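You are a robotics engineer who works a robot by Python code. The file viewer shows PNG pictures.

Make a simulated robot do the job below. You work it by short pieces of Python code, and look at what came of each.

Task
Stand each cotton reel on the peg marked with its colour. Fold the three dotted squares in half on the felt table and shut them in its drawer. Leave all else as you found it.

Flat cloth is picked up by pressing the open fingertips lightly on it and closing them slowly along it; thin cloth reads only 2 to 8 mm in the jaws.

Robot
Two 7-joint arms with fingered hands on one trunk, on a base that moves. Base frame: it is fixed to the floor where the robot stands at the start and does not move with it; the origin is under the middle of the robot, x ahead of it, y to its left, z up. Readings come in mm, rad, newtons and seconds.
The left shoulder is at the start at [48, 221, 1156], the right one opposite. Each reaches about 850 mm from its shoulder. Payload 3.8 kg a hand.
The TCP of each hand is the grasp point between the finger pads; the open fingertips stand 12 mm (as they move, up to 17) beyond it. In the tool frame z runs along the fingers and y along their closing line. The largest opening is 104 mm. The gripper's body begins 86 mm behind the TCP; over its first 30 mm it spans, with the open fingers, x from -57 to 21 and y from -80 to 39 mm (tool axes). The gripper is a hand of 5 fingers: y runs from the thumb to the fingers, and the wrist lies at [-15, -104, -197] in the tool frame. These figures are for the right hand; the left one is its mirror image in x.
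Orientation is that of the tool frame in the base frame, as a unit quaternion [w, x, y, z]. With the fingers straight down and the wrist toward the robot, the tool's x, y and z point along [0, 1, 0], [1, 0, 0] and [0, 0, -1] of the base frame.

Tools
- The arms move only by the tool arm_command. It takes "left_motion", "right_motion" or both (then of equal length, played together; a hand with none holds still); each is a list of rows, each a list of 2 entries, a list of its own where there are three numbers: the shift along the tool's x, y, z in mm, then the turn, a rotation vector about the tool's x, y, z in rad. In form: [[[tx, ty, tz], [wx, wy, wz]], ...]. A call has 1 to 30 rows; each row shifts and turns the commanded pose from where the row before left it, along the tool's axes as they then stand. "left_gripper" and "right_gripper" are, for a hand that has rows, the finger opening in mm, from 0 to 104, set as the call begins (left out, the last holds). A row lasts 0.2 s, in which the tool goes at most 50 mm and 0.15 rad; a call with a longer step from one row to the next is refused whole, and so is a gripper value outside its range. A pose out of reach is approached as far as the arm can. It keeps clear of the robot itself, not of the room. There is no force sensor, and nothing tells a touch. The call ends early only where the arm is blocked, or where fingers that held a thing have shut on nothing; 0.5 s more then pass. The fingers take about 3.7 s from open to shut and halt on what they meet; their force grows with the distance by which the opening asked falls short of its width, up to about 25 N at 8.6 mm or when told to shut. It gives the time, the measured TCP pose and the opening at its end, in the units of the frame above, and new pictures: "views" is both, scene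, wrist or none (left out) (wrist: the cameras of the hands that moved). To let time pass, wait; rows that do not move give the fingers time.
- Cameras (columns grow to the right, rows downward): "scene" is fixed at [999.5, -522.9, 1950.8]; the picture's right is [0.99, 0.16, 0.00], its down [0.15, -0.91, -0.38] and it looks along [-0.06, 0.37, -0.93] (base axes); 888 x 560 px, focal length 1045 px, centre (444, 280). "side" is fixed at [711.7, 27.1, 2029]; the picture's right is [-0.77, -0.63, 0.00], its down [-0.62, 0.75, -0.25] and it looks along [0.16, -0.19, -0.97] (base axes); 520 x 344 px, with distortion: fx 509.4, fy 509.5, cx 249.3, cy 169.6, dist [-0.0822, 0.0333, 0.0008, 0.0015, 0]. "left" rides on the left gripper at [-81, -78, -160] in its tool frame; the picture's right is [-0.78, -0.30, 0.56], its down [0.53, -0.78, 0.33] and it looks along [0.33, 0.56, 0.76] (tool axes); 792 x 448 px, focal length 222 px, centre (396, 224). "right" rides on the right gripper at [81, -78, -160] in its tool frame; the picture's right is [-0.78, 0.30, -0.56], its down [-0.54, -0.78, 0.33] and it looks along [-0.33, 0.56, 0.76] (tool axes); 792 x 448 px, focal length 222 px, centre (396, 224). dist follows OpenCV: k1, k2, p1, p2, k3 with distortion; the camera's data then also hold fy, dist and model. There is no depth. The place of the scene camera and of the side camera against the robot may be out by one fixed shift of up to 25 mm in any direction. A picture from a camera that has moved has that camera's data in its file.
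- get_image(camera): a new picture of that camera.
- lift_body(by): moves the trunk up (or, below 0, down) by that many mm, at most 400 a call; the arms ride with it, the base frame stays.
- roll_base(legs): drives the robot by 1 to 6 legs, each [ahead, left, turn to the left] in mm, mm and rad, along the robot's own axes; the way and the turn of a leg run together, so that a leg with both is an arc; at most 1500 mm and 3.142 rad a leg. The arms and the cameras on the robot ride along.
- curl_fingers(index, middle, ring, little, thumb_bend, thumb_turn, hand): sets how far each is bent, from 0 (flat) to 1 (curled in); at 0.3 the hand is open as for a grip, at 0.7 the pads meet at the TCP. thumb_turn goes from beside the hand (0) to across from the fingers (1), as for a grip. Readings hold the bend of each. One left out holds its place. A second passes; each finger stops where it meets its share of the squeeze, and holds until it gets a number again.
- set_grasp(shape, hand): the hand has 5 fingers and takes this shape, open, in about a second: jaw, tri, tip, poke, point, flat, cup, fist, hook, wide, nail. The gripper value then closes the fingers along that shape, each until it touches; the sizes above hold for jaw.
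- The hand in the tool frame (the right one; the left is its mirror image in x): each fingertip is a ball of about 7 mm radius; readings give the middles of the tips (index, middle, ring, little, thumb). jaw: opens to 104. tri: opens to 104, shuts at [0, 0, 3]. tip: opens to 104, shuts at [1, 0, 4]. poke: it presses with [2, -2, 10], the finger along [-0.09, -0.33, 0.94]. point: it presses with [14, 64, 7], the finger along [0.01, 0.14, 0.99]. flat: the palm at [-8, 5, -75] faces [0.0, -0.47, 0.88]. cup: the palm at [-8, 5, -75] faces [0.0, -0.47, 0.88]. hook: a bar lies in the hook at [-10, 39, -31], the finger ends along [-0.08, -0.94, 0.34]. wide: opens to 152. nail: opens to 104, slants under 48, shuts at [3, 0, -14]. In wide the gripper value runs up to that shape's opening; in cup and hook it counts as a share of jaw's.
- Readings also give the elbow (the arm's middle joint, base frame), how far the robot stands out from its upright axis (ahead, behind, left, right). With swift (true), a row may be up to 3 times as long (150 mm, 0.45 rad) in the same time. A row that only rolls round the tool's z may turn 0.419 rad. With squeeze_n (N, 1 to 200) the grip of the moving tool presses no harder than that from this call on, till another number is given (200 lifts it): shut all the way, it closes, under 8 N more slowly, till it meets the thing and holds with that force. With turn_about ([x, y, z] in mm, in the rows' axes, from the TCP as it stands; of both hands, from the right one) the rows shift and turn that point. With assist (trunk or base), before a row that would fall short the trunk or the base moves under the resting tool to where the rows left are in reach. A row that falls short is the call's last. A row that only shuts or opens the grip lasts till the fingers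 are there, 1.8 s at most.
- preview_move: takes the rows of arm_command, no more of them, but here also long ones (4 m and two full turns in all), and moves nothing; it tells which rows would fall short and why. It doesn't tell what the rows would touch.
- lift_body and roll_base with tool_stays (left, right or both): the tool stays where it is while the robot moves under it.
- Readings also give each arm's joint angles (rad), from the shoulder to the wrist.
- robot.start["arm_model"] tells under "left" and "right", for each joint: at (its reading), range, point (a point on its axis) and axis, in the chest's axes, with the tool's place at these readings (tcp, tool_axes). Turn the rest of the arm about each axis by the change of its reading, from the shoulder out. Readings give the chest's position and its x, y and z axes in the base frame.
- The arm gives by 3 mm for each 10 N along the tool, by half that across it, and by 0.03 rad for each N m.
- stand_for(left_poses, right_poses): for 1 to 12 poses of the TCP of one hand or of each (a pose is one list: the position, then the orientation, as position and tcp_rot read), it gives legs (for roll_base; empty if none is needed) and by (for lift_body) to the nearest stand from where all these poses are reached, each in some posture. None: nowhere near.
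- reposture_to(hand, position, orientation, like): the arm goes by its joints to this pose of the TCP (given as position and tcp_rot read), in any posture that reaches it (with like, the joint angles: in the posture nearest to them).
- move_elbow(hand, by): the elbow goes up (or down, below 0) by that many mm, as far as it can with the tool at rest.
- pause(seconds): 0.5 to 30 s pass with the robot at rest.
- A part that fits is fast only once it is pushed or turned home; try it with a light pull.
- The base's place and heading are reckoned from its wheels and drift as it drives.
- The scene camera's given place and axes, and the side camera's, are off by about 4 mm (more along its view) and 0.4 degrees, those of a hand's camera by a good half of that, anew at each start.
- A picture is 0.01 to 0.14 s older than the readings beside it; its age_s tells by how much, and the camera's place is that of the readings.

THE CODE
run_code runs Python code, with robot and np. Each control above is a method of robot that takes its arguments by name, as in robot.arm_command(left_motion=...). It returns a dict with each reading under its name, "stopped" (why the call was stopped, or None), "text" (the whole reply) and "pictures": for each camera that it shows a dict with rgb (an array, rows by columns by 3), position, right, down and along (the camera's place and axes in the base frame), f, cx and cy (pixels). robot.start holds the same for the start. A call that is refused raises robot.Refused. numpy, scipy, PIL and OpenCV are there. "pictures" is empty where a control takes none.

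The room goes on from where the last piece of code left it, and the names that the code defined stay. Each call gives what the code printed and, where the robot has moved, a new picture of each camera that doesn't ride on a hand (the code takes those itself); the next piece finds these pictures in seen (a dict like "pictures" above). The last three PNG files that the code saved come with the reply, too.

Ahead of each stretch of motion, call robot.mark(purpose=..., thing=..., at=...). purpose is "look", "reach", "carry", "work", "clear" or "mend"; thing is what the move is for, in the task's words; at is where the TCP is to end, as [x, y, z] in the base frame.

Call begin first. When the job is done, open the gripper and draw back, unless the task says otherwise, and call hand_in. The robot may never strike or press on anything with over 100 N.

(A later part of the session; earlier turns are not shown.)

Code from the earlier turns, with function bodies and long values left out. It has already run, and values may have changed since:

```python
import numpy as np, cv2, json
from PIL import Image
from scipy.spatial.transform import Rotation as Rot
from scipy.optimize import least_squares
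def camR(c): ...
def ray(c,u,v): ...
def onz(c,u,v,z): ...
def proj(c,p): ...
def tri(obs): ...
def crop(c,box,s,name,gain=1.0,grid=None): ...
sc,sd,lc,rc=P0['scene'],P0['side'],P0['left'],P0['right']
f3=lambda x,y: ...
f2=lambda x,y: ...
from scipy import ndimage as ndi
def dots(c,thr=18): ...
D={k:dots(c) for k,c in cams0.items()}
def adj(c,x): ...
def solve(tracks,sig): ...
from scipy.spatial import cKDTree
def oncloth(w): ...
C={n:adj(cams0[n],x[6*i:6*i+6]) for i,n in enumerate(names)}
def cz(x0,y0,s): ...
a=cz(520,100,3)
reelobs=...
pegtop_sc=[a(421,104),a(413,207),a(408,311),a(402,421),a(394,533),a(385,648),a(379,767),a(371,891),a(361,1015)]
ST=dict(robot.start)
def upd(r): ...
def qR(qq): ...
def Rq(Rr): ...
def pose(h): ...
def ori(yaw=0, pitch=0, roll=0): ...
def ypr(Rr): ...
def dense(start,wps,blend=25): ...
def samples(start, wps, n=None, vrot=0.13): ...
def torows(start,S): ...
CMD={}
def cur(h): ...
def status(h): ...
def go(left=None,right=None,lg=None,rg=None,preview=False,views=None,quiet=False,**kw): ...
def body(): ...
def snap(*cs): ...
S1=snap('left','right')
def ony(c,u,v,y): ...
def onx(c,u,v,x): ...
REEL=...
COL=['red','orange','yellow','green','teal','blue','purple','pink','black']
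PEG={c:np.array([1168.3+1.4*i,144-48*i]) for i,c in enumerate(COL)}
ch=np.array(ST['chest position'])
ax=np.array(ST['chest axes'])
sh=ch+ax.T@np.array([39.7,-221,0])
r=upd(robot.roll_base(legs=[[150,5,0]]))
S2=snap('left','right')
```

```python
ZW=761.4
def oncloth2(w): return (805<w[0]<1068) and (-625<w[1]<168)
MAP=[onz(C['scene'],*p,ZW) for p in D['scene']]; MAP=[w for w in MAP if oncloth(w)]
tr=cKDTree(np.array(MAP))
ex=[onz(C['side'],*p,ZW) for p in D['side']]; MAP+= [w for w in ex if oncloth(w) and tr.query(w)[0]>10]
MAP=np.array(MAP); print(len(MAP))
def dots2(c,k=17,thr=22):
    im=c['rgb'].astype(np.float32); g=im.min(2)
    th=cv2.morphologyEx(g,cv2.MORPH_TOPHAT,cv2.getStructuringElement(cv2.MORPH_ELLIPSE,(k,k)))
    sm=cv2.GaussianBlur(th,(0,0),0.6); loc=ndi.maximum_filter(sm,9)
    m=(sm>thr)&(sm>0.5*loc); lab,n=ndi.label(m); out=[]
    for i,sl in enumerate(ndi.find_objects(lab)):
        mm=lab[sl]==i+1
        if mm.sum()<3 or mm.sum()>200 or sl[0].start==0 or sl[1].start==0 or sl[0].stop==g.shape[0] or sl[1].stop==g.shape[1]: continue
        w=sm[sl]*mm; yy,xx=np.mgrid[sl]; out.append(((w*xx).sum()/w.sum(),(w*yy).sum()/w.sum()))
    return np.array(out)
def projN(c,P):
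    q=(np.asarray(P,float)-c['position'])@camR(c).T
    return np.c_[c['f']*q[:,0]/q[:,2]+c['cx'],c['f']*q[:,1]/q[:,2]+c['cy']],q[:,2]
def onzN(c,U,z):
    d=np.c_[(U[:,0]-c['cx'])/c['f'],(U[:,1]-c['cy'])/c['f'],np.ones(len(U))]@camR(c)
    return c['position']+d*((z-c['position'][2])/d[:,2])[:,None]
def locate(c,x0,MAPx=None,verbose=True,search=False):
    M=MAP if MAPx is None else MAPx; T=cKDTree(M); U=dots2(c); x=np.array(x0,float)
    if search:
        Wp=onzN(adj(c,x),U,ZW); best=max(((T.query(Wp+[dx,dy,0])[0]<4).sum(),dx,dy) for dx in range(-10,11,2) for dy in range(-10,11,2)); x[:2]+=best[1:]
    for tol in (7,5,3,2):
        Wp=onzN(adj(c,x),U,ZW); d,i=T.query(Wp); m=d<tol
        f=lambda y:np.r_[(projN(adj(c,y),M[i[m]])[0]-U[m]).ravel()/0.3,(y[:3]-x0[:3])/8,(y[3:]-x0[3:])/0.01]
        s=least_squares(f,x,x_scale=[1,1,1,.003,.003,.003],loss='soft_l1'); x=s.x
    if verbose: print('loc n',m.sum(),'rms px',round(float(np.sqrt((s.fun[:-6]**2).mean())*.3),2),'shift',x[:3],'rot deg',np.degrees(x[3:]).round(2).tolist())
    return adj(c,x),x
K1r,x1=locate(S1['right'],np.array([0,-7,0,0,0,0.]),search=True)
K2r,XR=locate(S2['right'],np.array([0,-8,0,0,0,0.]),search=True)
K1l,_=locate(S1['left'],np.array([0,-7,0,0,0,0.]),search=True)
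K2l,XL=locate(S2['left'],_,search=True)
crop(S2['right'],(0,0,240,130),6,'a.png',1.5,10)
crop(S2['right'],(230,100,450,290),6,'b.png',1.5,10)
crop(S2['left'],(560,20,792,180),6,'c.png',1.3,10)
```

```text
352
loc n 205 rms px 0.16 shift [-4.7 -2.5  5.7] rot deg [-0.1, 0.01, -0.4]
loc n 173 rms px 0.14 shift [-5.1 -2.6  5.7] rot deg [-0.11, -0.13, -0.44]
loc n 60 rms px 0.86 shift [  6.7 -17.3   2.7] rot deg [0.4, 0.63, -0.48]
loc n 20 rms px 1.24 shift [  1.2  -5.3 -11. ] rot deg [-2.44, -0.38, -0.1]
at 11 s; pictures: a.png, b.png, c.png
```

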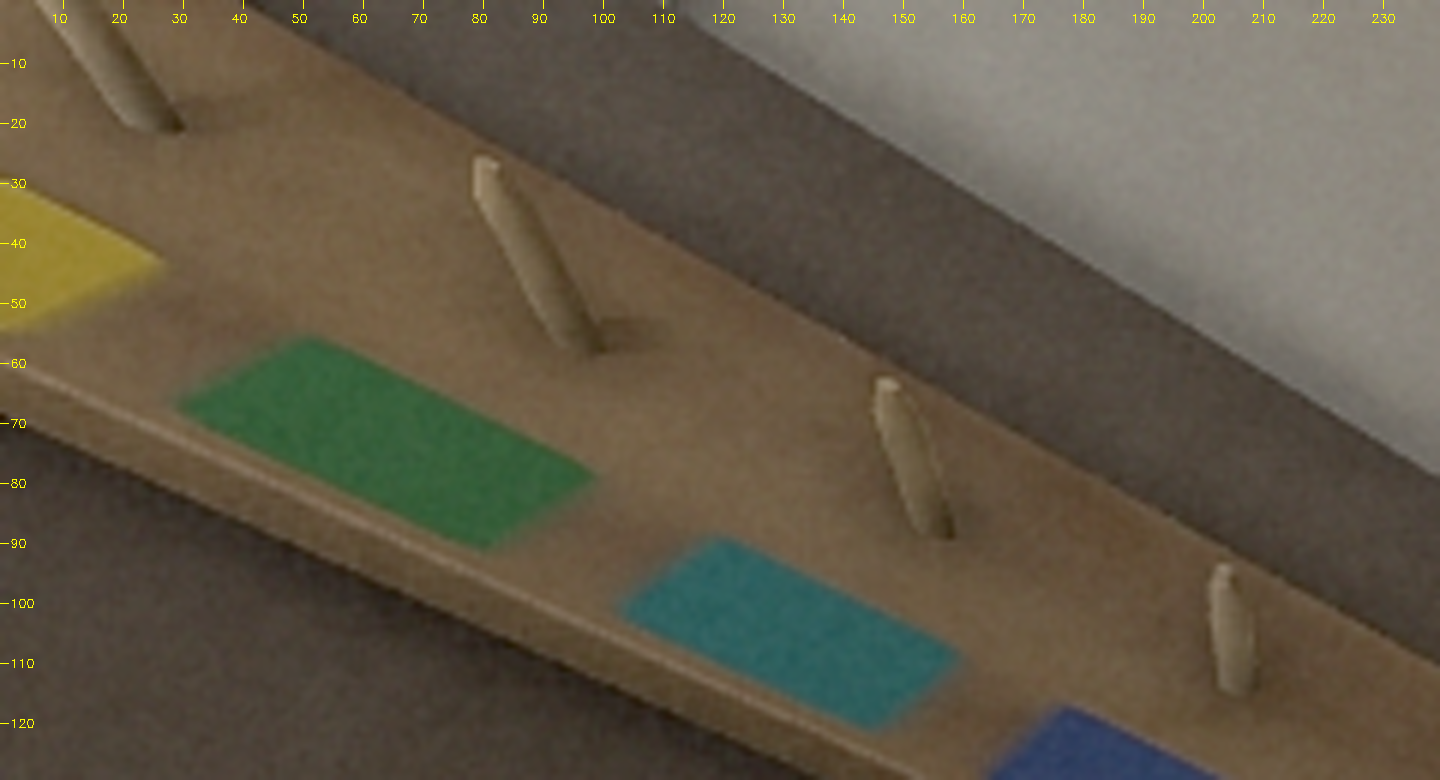

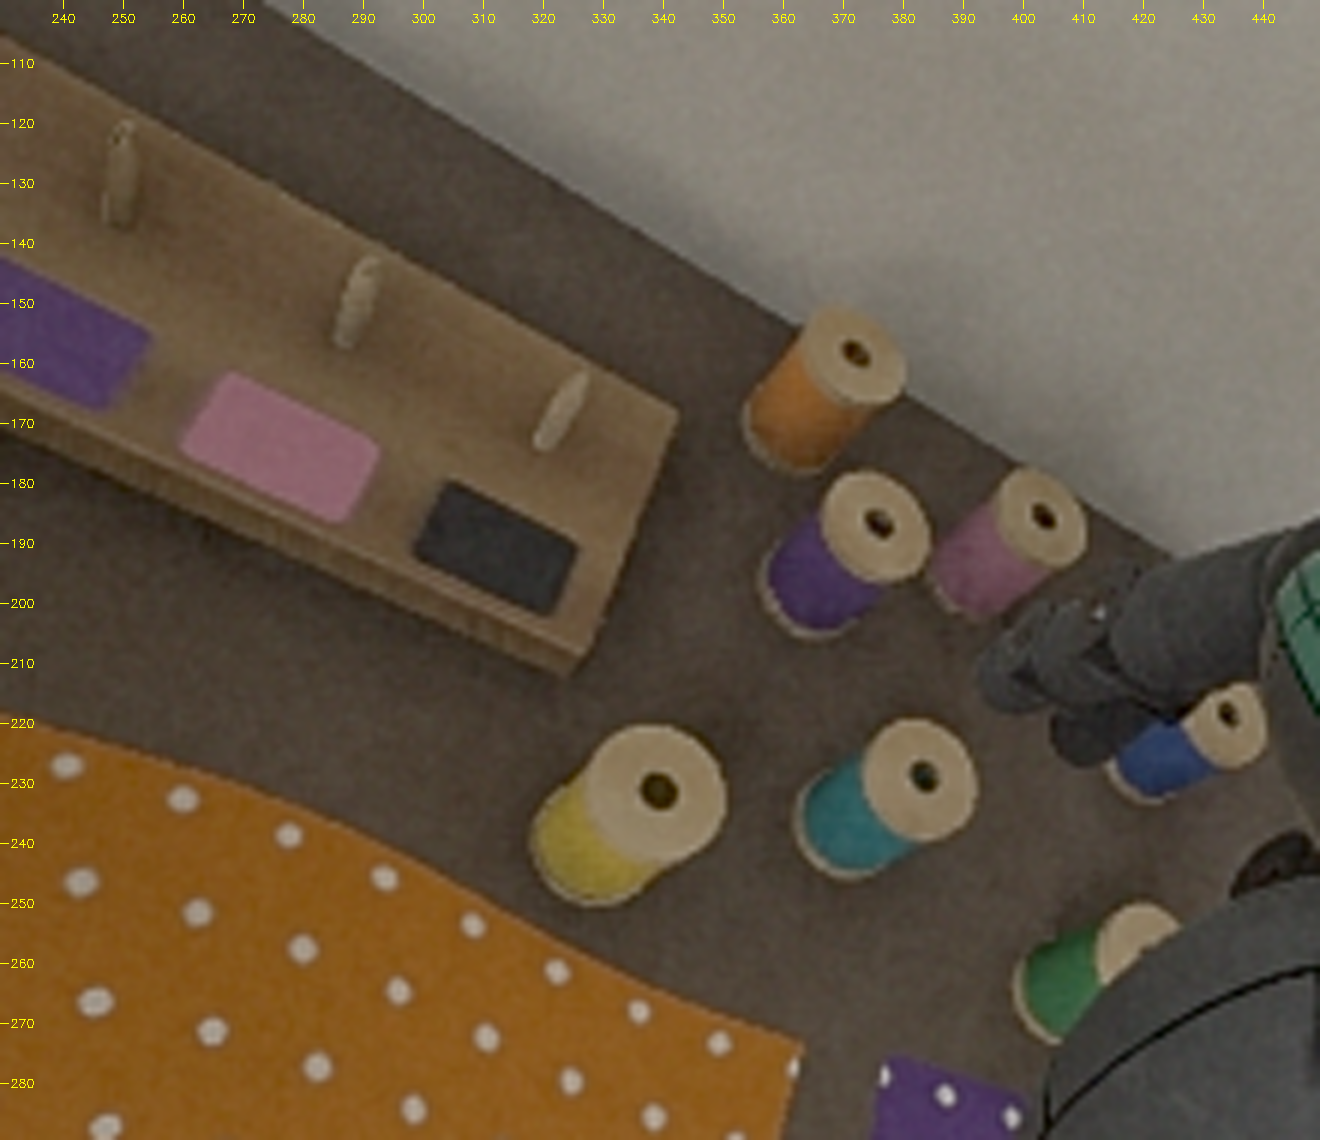

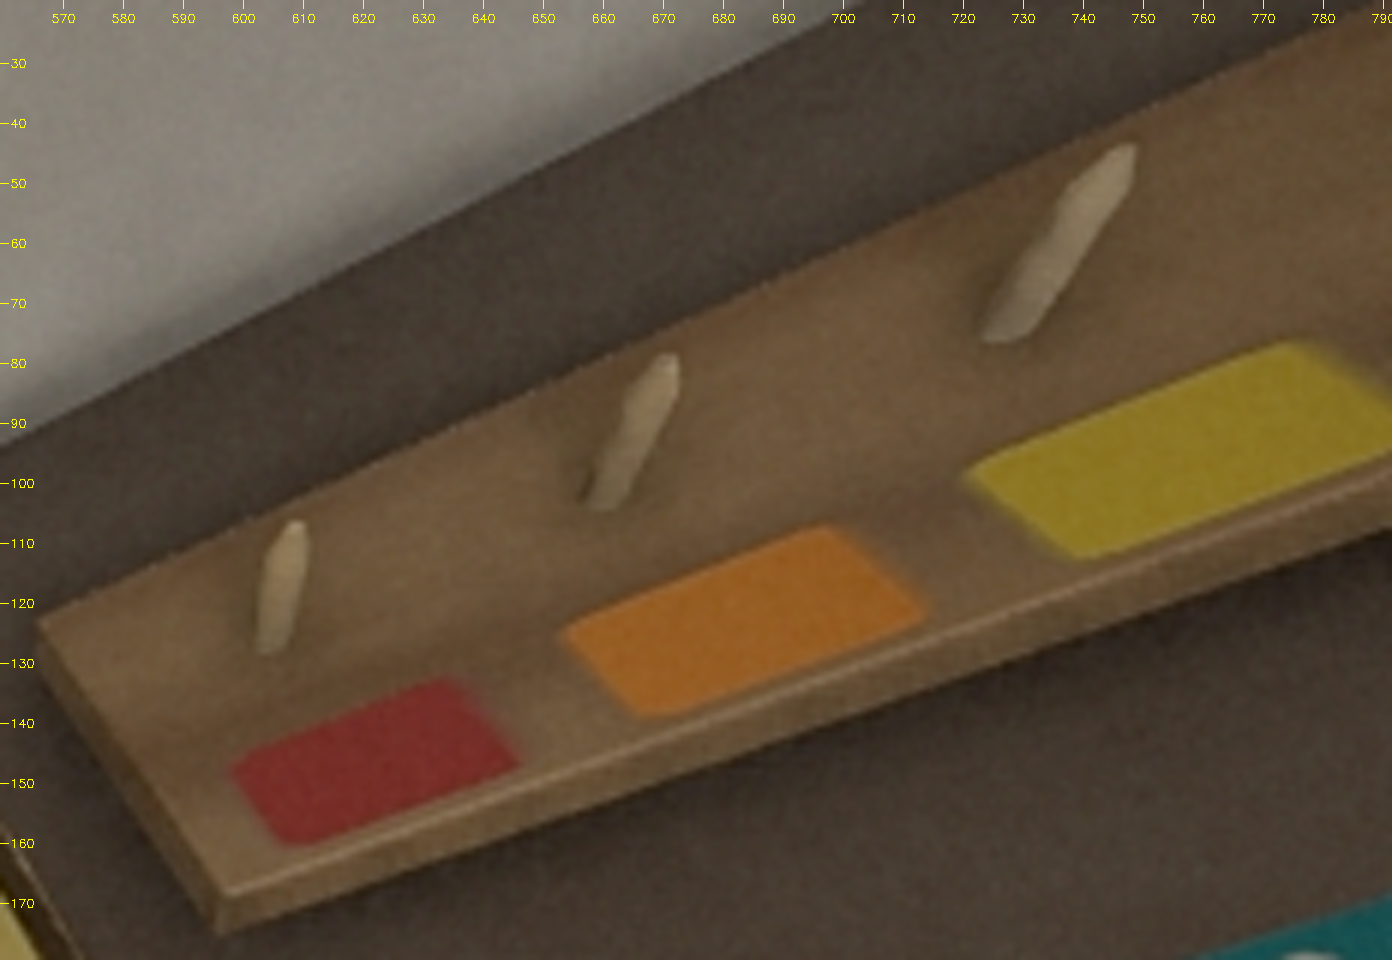

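```python
XL0=np.array([2,3,-3,0,-.004,0.])
K1l,xl1=locate(S1['left'],XL0); K2l,XL=locate(S2['left'],xl1)
ra=cz(0,0,6); rb=cz(230,100,6); lc_=cz(560,20,6)
tips_r={3:ra(485,159),4:ra(886,382),5:ra(1224,568),6:rb(125,124),7:rb(371,260),8:rb(582,375)}
tips_l={0:lc_(297,524),1:lc_(670,357),2:lc_(1127,147)}
TP=[]
for i in range(9):
    ob=[(C['scene'],*pegtop_sc[i])]+([(K2r,*tips_r[i])] if i in tips_r else [(K2l,*tips_l[i])])
    p,e=tri(ob); TP.append(p); print(COL[i],p,e,onz(*ob[1],805.5))
for k,p in {'yellow':(659,791),'teal':(924,776),'purple':(879,522),'orange':(855,353),'pink':(1044,516),'blue':(1228,714)}.items():
    ob=[(K2r,*rb(*p)),(C['side'],*reelobs[k][1])]+([(C['scene'],*reelobs[k][0])] if reelobs[k][0] else [])
    print(k,tri(ob),REEL[k])
print('flange',np.linalg.norm(onz(K2r,*rb(585,790),803)-onz(K2r,*rb(727,795),803)),np.linalg.norm(onz(K2r,*rb(655,724),803)-onz(K2r,*rb(657,863),803)),'hole',np.linalg.norm(onz(K2r,*rb(659,772),803)-onz(K2r,*rb(659,810),803)))
print('peg dia',np.linalg.norm(onz(K2r,*ra(1211,630),792)-onz(K2r,*ra(1255,630),792)))
print('board top',tri([(K2r,*rb(679,413)),(C['scene'],*a(424,1116))]),tri([(K2r,*rb(583,655)),(C['scene'],*a(210,1090))]))
```

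```text
loc n 60 rms px 0.26 shift [-1.5  2.6 -2.4] rot deg [0.18, -0.54, 0.01]
loc n 16 rms px 0.08 shift [-2.   2.5 -1.9] rot deg [0.2, -0.62, -0.0]
red [1168.4  143.4  806.5] [1.1, 1.1] [1170.3  143.3  805.5]
orange [1169.3   95.5  806.4] [1.0, 1.0] [1171.1   95.1  805.5]
yellow [1170.8   48.   807.2] [0.5, 0.5] [1172.7   46.6  805.5]
green [1171.7   -1.   809.2] [0.4, 0.4] [1174.6    2.7  805.5]
teal [1173.   -48.3  808.6] [0.5, 0.5] [1175.4  -45.6  805.5]
blue [1173.9  -96.3  808.9] [0.3, 0.3] [1176.6  -94.2  805.5]
purple [1176.4 -143.   806.8] [0.5, 0.5] [1177.6 -142.   805.5]
pink [1178.  -191.2  806. ] [0.5, 0.5] [1178.6 -190.7  805.5]
black [1178.6 -238.9  807.2] [0.3, 0.3] [1180.1 -238.7  805.5]
yellow (array([1093.5, -288.8,  803.6]), [0.2, 0.1, 0.3]) (1093.7, -288.3)
teal (array([1126.2, -349.2,  803.2]), [0.3, 0.3, 0.0]) (1126.1, -349.3)
purple (array([1188.1, -318.7,  803.5]), [0.4, 0.5, 0.2]) (1188.2, -318.8)
orange (array([1235.3, -298.3,  803.5]), [0.4, 0.5, 0.3]) (1235.7, -298.4)
pink (array([1220.1, -365.1,  804.6]), [0.3, 0.3]) (1221, -365.3)
blue (array([1192. , -440.8,  803.6]), [0.3, 0.3]) (1192.1, -440.9)
flange 31.60693601949738 31.386632483549956 hole 8.6144567474479
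peg dia 6.856136031195479
board top (array([1209.7, -265.5,  775.6]), [0.3, 0.3]) (array([1130.8, -267.9,  774.7]), [0.4, 0.4])
at 11 s; pictures: none, as the robot has not moved
```

```python
PEG={c:np.array([1168.2+1.33*i,143.4-47.8*i]) for i,c in enumerate(COL)}
ZP=807.5; ZB=775.; HR=42.3
def look(h='right',verbose=True):
    global XR,XL
    c=robot.get_image(camera=h)['pictures'][h]
    K,x=locate(c,XR if h=='right' else XL,verbose=verbose)
    p,Rr=pose(h); dR=Rot.from_rotvec(x[3:])
    pw=K['position']+dR.apply(p-c['position']); 
    if h=='right': XR=x
    else: XL=x
    K['tcp']=pw; K['R']=dR*Rr; K['off']=pw-p; K['told']=c
    if verbose: print('tcp world',pw,'ypr',ypr(K['R']),'off',K['off'])
    return K
K=look(); OFF=K['off']
robot.mark(purpose='reach',thing='yellow cotton reel',at=[1094,-288,791])
go(right=[(np.r_[REEL['yellow'],835]-OFF,ori(-10),16)],rg=54)
K=look(); print(ST['right_fingertips'])
def circ(im,c,cen,r,box,s,ax=np.array([0,0,1.]),col=(0,255,0)):
    u=np.cross(ax,[1,0,0]);u/=np.linalg.norm(u);v=np.cross(ax,u);t=np.linspace(0,2*np.pi,40)
    U=np.array([proj(c,cen+r*(np.cos(k)*u+np.sin(k)*v)) for k in t])
    cv2.polylines(im,[(((U-box[:2]+.5)*s-.5)*16).round().astype(np.int32)],True,col,1,cv2.LINE_AA,4)
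box=(290,170,470,370); im=crop(K,box,5,None,1.5,10)
circ(im,K,np.r_[REEL['yellow'],803.5],15.8,box,5); circ(im,K,np.r_[REEL['yellow'],761.2],15.8,box,5)
for t in ST['right_fingertips']: circ(im,K,K['tcp']+K['R'].apply(t),7,box,5,ax=K['along'],col=(255,0,0))
Image.fromarray(im).save('a.png')
```

```text
loc n 173 rms px 0.15 shift [-5.1 -2.6  5.7] rot deg [-0.1, -0.14, -0.44]
tcp world [1036.8 -317.9  905.3] ypr [-8.  -0.2 -0.1] off [-5.4 -3.4  6. ]
right: [1098.9 -284.9  829.7] ypr [-9.8 -0.1 -0.3] gap 53.3 elbow [ 723.  -401.8  883. ] q [0.958, 0.817, -0.382, 1.817, 0.661, -1.546, 0.581] err [-0.2 -0.   0.7]
loc n 86 rms px 0.16 shift [-5.1 -2.8  4.8] rot deg [-0.16, -0.17, -0.45]
tcp world [1093.5 -288.6  834.9] ypr [-10.3   0.1  -0.5] off [-5.4 -3.7  5.2]
[[8.6, 34.1, 3.7], [-8.4, 33.6, 3.8], [-24.6, -7.2, -54.3], [-36.3, -7.9, -61.5], [0.2, -34.9, 2.4]]
at 12 s; pictures: scene, side, a.png
```

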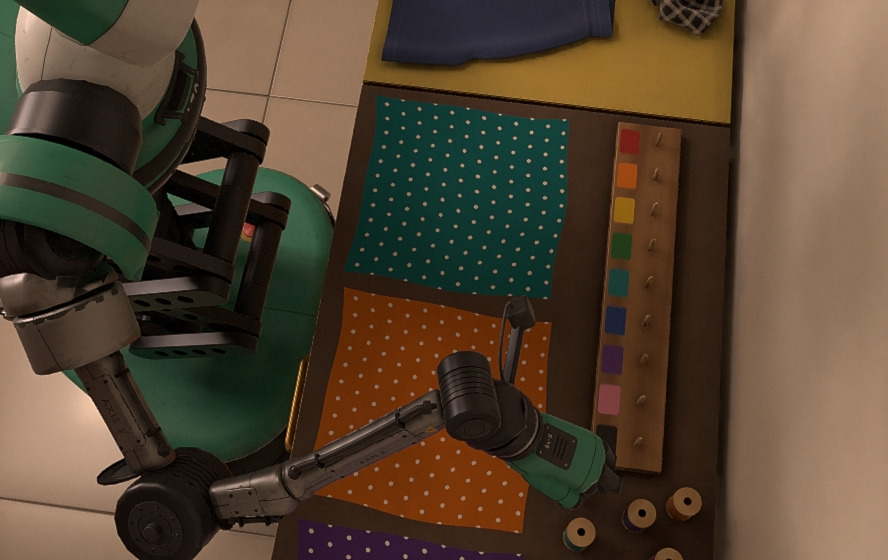

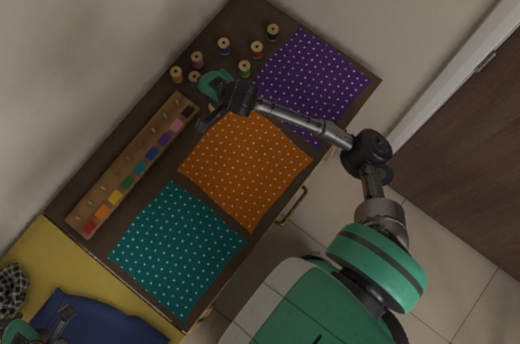

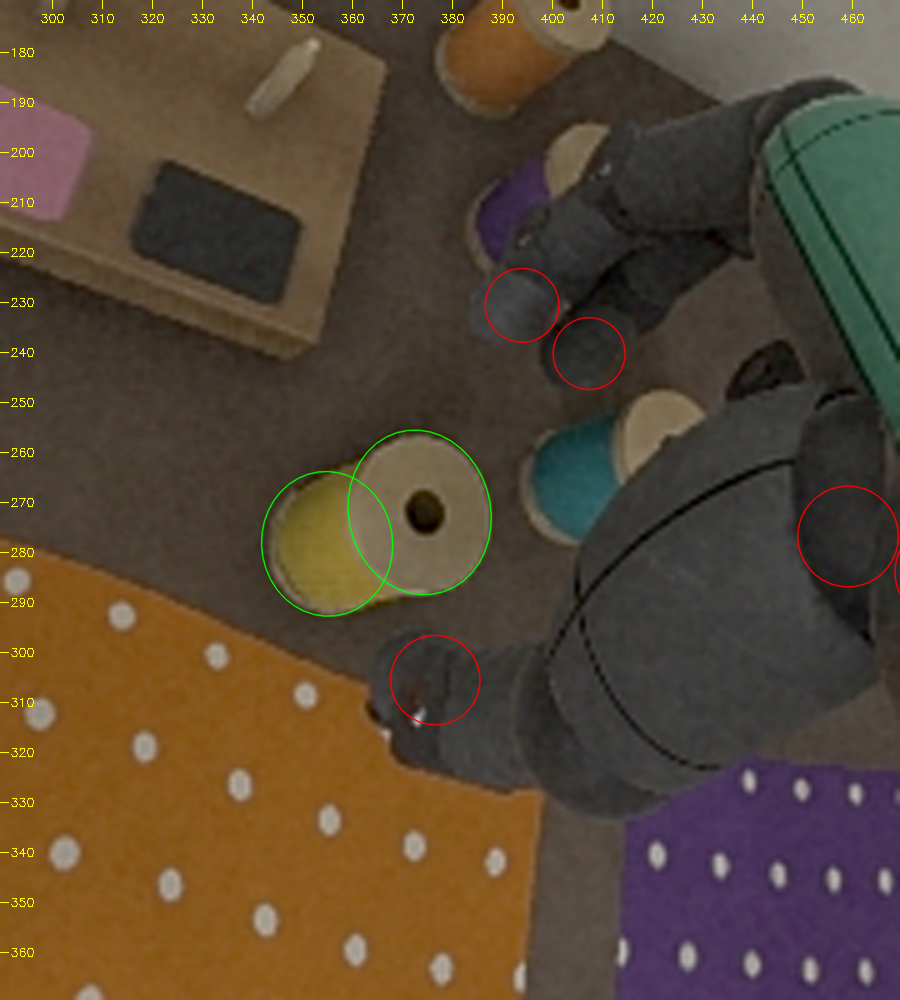

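```python
OFF=K['off']
go(right=[(np.r_[REEL['yellow'],791]-OFF,ori(-10),22)])
def hold(h,g,n=1,**kw):
    r=upd(robot.arm_command(**{h+'_motion':[[[0,0,0],[0,0,0]]]*n,h+'_gripper':g},**kw)); print('grip',h,ST[h+'_finger_gap'],r['stopped'],ST[h+'_fingertips'],'t',ST['time_s']); return r
hold('right',0,squeeze_n=8)
K=look()
box=(320,190,450,340); im=crop(K,box,7,None,1.5,10)
circ(im,K,np.r_[REEL['yellow'],803.5],15.8,box,7); circ(im,K,np.r_[REEL['yellow'],761.2],15.8,box,7)
Image.fromarray(im).save('a.png')
```

```text
right: [1098.7 -284.5  786.1] ypr [-9.8  0.  -0.3] gap 53.3 elbow [ 709.2 -402.   868.7] q [0.864, 0.817, -0.393, 1.806, 0.62, -1.449, 0.595] err [-0.4  0.1  0.3]
grip right 22.1 None [[8.3, 14.5, 4.1], [-8.5, 17.6, 4.5], [-25.1, -7.7, -60.4], [-36.5, -7.4, -65.6], [1.3, -21.7, 2.3]] t 15.5
loc n 60 rms px 0.21 shift [-4.5 -2.7  4.9] rot deg [-0.19, -0.05, -0.43]
tcp world [1093.7 -288.2  791.6] ypr [-10.2   0.1  -0.5] off [-5.1 -3.6  5.3]
at 16 s; pictures: scene, side, a.png
```

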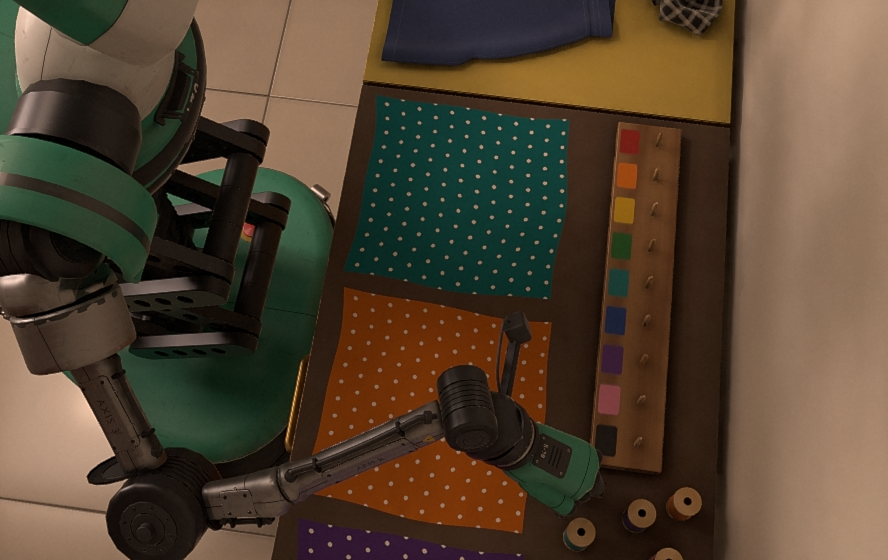

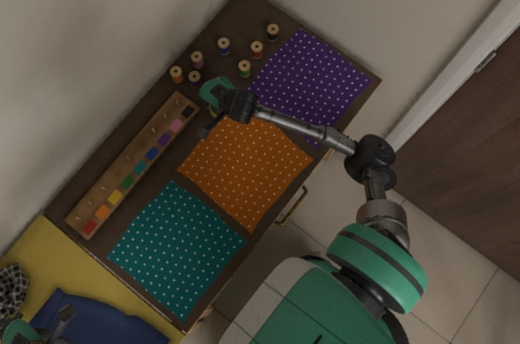

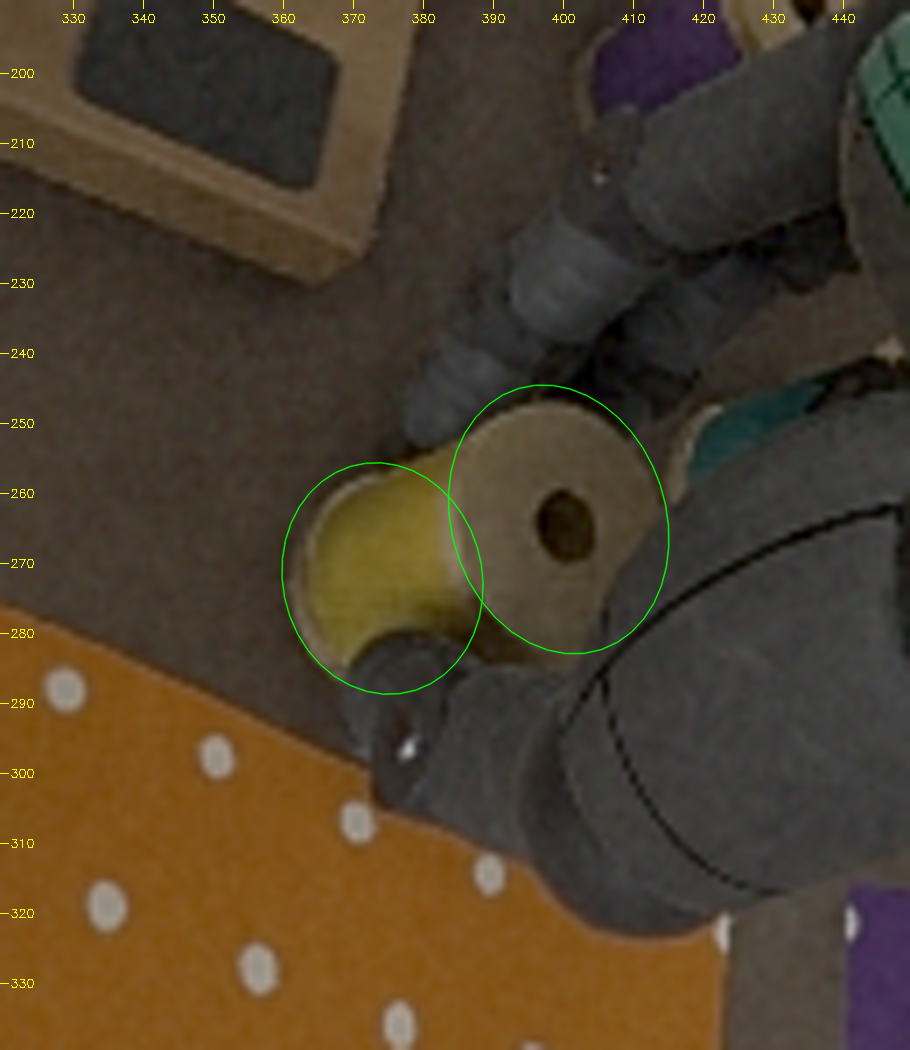

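```python
SH=np.array([573.,-196.])
def nyaw(p): return float(np.degrees(np.arctan2(p[1]-SH[1],p[0]-SH[0])))
GZ=K['tcp'][2]-761.2   # reel bottom below TCP
OFF=K['off']
def hole(K,cen):
    u=proj(K,cen); g=cv2.GaussianBlur(K['rgb'].astype(np.float32)[:,:,0],(0,0),.7); x,y=int(round(u[0])),int(round(u[1])); r=10
    w=g[y-r:y+r+1,x-r:x+r+1]; th=(np.percentile(w,75)+w[r-5:r+6,r-5:r+6].min())/2
    lab,n=ndi.label(w<th); best=None
    for i in range(1,n+1):
        m=lab==i; cy,cx=ndi.center_of_mass(m)
        if 25<m.sum()<140:
            d=np.hypot(cy-r,cx-r)
            if best is None or d<best[0]: best=(d,x-r+cx,y-r+cy)
    return None if best is None else np.array(best[1:])
def inhand(K,GZ,name='a.png',peg=None):
    # top hole and bottom rim of the held reel, in the world frame
    T=lambda v:K['tcp']+K['R'].apply(v); n=K['R'].apply([0,0,1.])
    def onp(u,zt):
        o,d=ray(K,*u); return o+d*((T([0,0,zt])-o)@n)/(d@n)
    hu=hole(K,T([0,-1.5,GZ-HR])); top=onp(hu,GZ-HR) if hu is not None else T([0,-1.5,GZ-HR])
    tt=K['R'].inv().apply(top-K['tcp'])
    im=cv2.GaussianBlur(K['rgb'].astype(np.float32),(0,0),.6)
    ang=np.radians(np.linspace(-65,35,30))
    def samp(cx,cy,r):
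        U=projN(K,K['tcp']+K['R'].apply(np.c_[cx+r*np.cos(ang),cy+r*np.sin(ang),np.full(len(ang),GZ-1.0)]))[0]
        return np.stack([ndi.map_coordinates(im[:,:,k],[U[:,1],U[:,0]],order=1) for k in range(3)],1)
    return top,tt,samp,T
def show(K,GZ,tt,bt,peg,name='a.png'):
    T=lambda v:K['tcp']+K['R'].apply(v); n=K['R'].apply([0,0,1.])
    box=(325,225,435,315); s=11; im=crop(K,box,s,None,1.6,10); raw=im.copy()
    circ(im,K,T([tt[0],tt[1],GZ-HR]),15.5,box,s,ax=n); circ(im,K,T([bt[0],bt[1],GZ]),15.5,box,s,ax=n)
    if peg is not None:
        circ(im,K,np.r_[peg,ZB],3,box,s,col=(255,0,0)); circ(im,K,np.r_[peg,ZP],1.2,box,s,col=(255,0,0))
    Image.fromarray(im).save(name); return raw
robot.mark(purpose='carry',thing='yellow cotton reel',at=[*PEG['yellow'],806])
p0=cur('right')[0]; pg=PEG['yellow']; yw=nyaw(pg)
go(right=[(p0+[0,0,45],None,25),(p0+[10,50,72],ori(-4),45),(np.r_[pg[0]-15,pg[1]-40,866]-OFF,ori(yw-2),45),(np.r_[pg,856]-OFF,ori(yw),30)])
K=look(); top,tt,samp,T=inhand(K,GZ); print('gap',ST['right_finger_gap'],'top tool',tt,'world',top,'peg',pg)
show(K,GZ,tt,tt,pg); crop(K,(0,0,792,448),2,'b.png',1.3);
```

```text
right: [1175.3   52.1  850.9] ypr [22.   0.1  0.1] gap 20.5 elbow [ 848.2 -196.   926.9] q [1.431, 0.072, -0.777, 1.187, 0.588, -1.403, 0.344] err [-0.6  0.7  0.2]
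loc n 20 rms px 0.24 shift [-0.9 -2.7  3.6] rot deg [-0.0, 0.56, -0.42]
tcp world [1172.5   48.6  853.5] ypr [21.6 -0.4  0.3] off [-2.8 -3.5  2.6]
gap 20.5 top tool [ -1.5  -0.7 -11.9] world [1172.6   46.9  865.4] peg [1170.9   47.8]
at 18 s; pictures: scene, side, a.png, b.png
```

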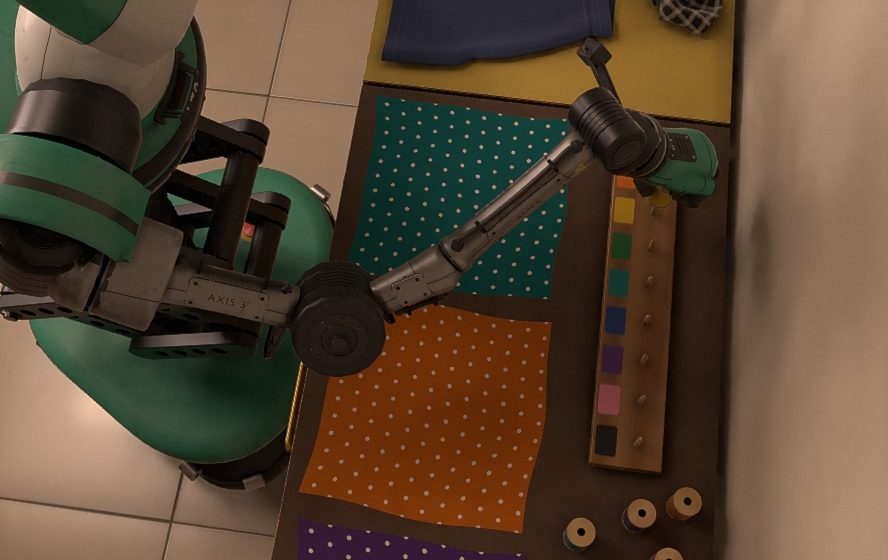

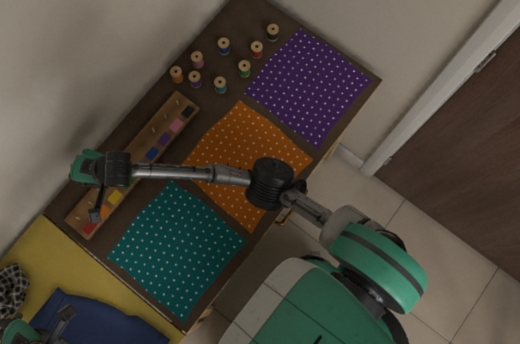

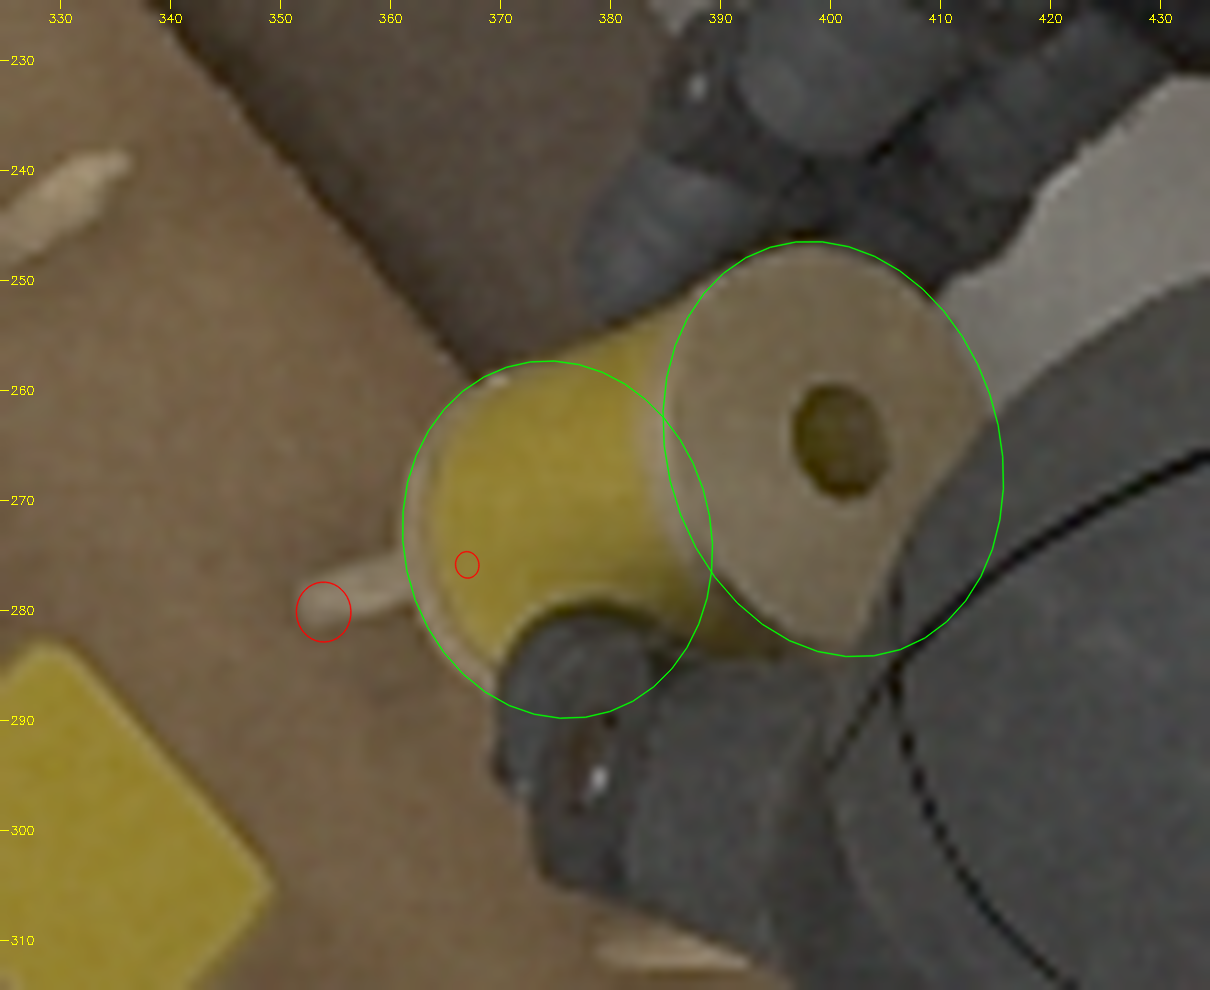

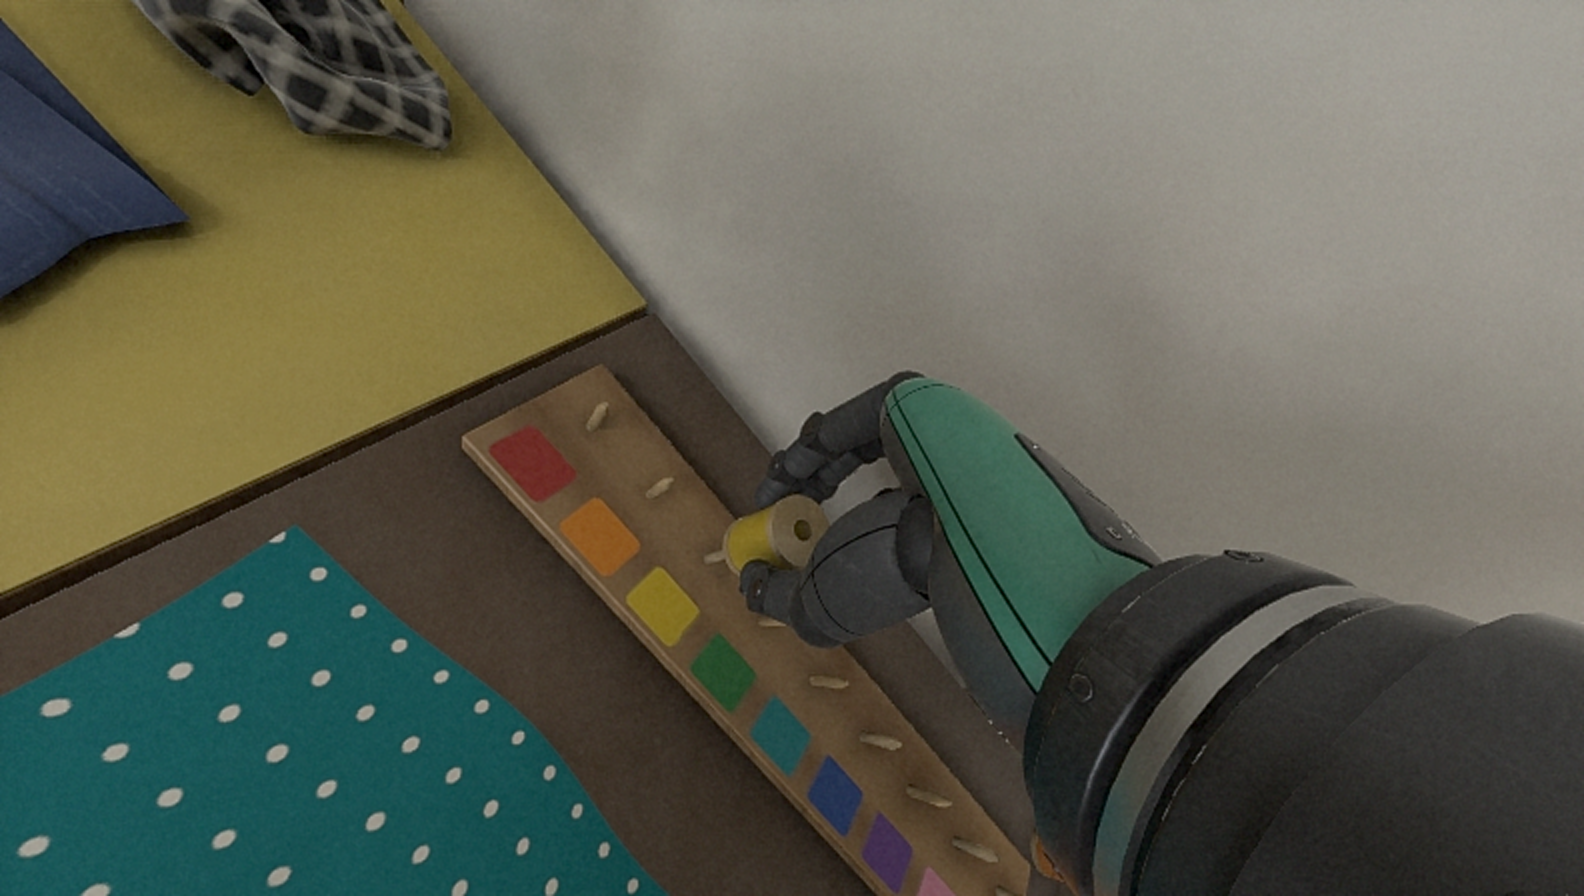

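```python
bot=T([tt[0],tt[1]+0.3,GZ]); print(bot)
d=np.r_[pg,ZP+4]-bot; p0=cur('right')[0]
go(right=[(p0+d,None,12),(p0+d+[0,0,-16],None,8)])
K=look(); top,tt2,samp,T=inhand(K,GZ); print('gap',ST['right_finger_gap'],'top tool',tt2,'world',top,'peg',pg)
show(K,GZ,tt2,tt2,pg);
```

```text
[1172.5   47.1  823.1]
right: [1174.4   52.2  823.8] ypr [22.   0.2 -0.1] gap 21.4 elbow [ 842.  -199.   912.1] q [1.379, 0.082, -0.791, 1.203, 0.565, -1.36, 0.351] err [0.1 0.1 0.7]
loc n 17 rms px 0.26 shift [-0.6 -2.6  3.4] rot deg [-0.07, 0.67, -0.37]
tcp world [1171.7   48.7  826.1] ypr [21.6 -0.4  0.1] off [-2.7 -3.5  2.3]
gap 21.4 top tool [ -1.6  -1.7 -11.9] world [1170.8   46.7  838. ] peg [1170.9   47.8]
at 20 s; pictures: scene, side, a.png
```

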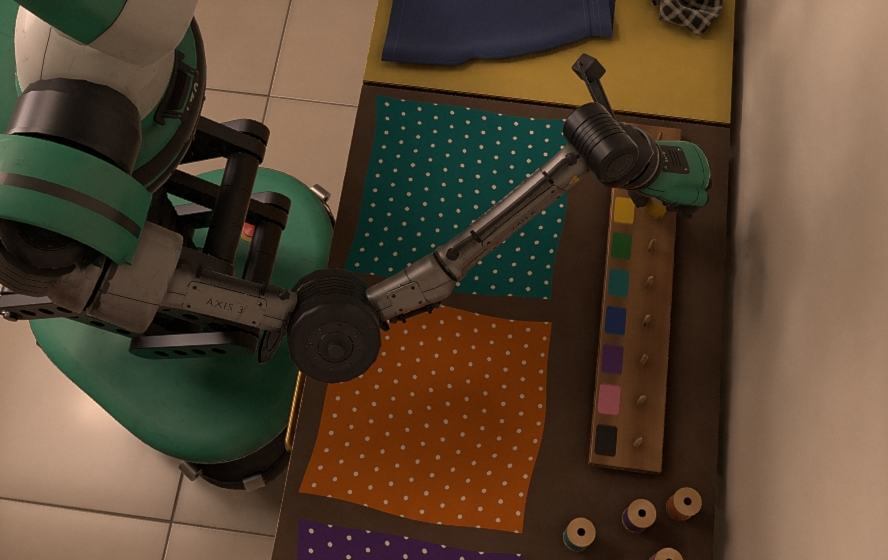

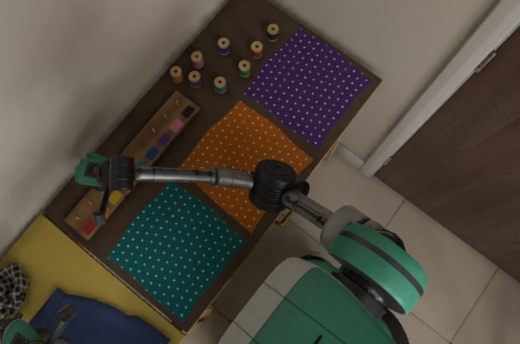

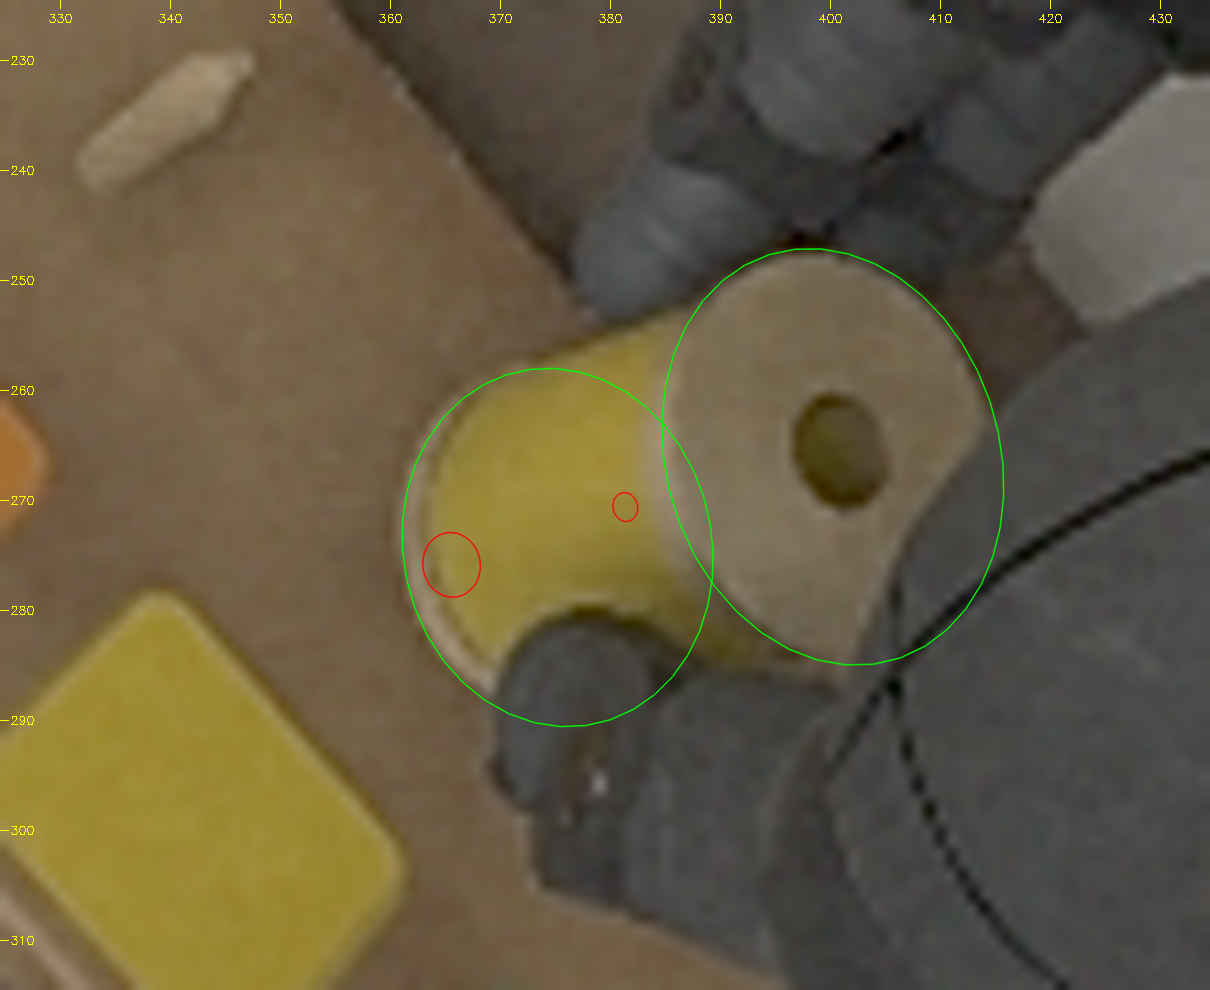

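```python
p0=cur('right')[0]; go(right=[(p0+[0,0,(ZB+0.7+GZ)-K['tcp'][2]],None,10)])
robot.mark(purpose='clear',thing='yellow cotton reel',at=[*PEG['yellow'],850])
hold('right',48)
OFFP={'yellow':K['off']}; OFFR=np.array([-5.1,-3.6,5.3])
def to_reel(c,yaw=None,pitch=0,op=48,stop_hover=False):
    global K
    rp=np.array(REEL[c]); yaw=nyaw(rp) if yaw is None else yaw
    robot.mark(purpose='reach',thing=c+' cotton reel',at=[*rp,791])
    p0,R0=cur('right'); e=np.r_[rp,0]-OFFR; dv=np.r_[e[:2]-p0[:2],0]; dv/=np.linalg.norm(dv)
    w=[(p0+[0,0,34],None,25),(p0+[0,0,52]+dv*22,None,40),(e+[0,0,852]-dv*30,ori(yaw,pitch),46),(e+[0,0,830],None,30)]
    if not stop_hover: w.append((e+[0,0,791],None,18))
    go(right=w,rg=op)
    K=look()
    box=(290,170,470,370); im=crop(K,box,5,None,1.5,10)
    circ(im,K,np.r_[rp,803.5],15.6,box,5); circ(im,K,np.r_[rp,761.2],15.6,box,5)
    Image.fromarray(im).save('a.png')
    hu=hole(K,np.r_[rp,803.5]); 
    if hu is not None: print('reel seen',onz(K,*hu,803.5),'in tool',K['R'].inv().apply(onz(K,*hu,803.5)-K['tcp']))
to_reel('teal')
```

```text
right: [1173.9   52.9  804.3] ypr [22.2  0.3  0. ] gap 21.4 elbow [ 838.1 -200.   904.1] q [1.347, 0.086, -0.801, 1.199, 0.552, -1.326, 0.351] err [-0.4  0.8  1.2]
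grip right 46.6 None [[9.1, 31.3, 3.6], [-7.8, 31.1, 5.5], [-25.3, -6.5, -56.3], [-36.4, -8.8, -61.7], [0.6, -31.9, 2.7]] t 22.7
right: [1130.4 -345.9  787.1] ypr [-15.6  -0.1  -0.1] gap 46.6 elbow [ 721. -402.  880.] q [0.941, 0.815, -0.377, 1.604, 0.62, -1.395, 0.539] err [-0.8 -0.2  1.4]
loc n 32 rms px 0.21 shift [-3.6 -3.2  4.7] rot deg [-0.11, 0.41, -0.41]
tcp world [1125.  -349.8  791.6] ypr [-16.   -0.4  -0.3] off [-5.4 -3.9  4.5]
reel seen [1126.2 -348.4  803.5] in tool [  1.7   0.7 -11.9]
at 26 s; pictures: scene, side, a.png
```

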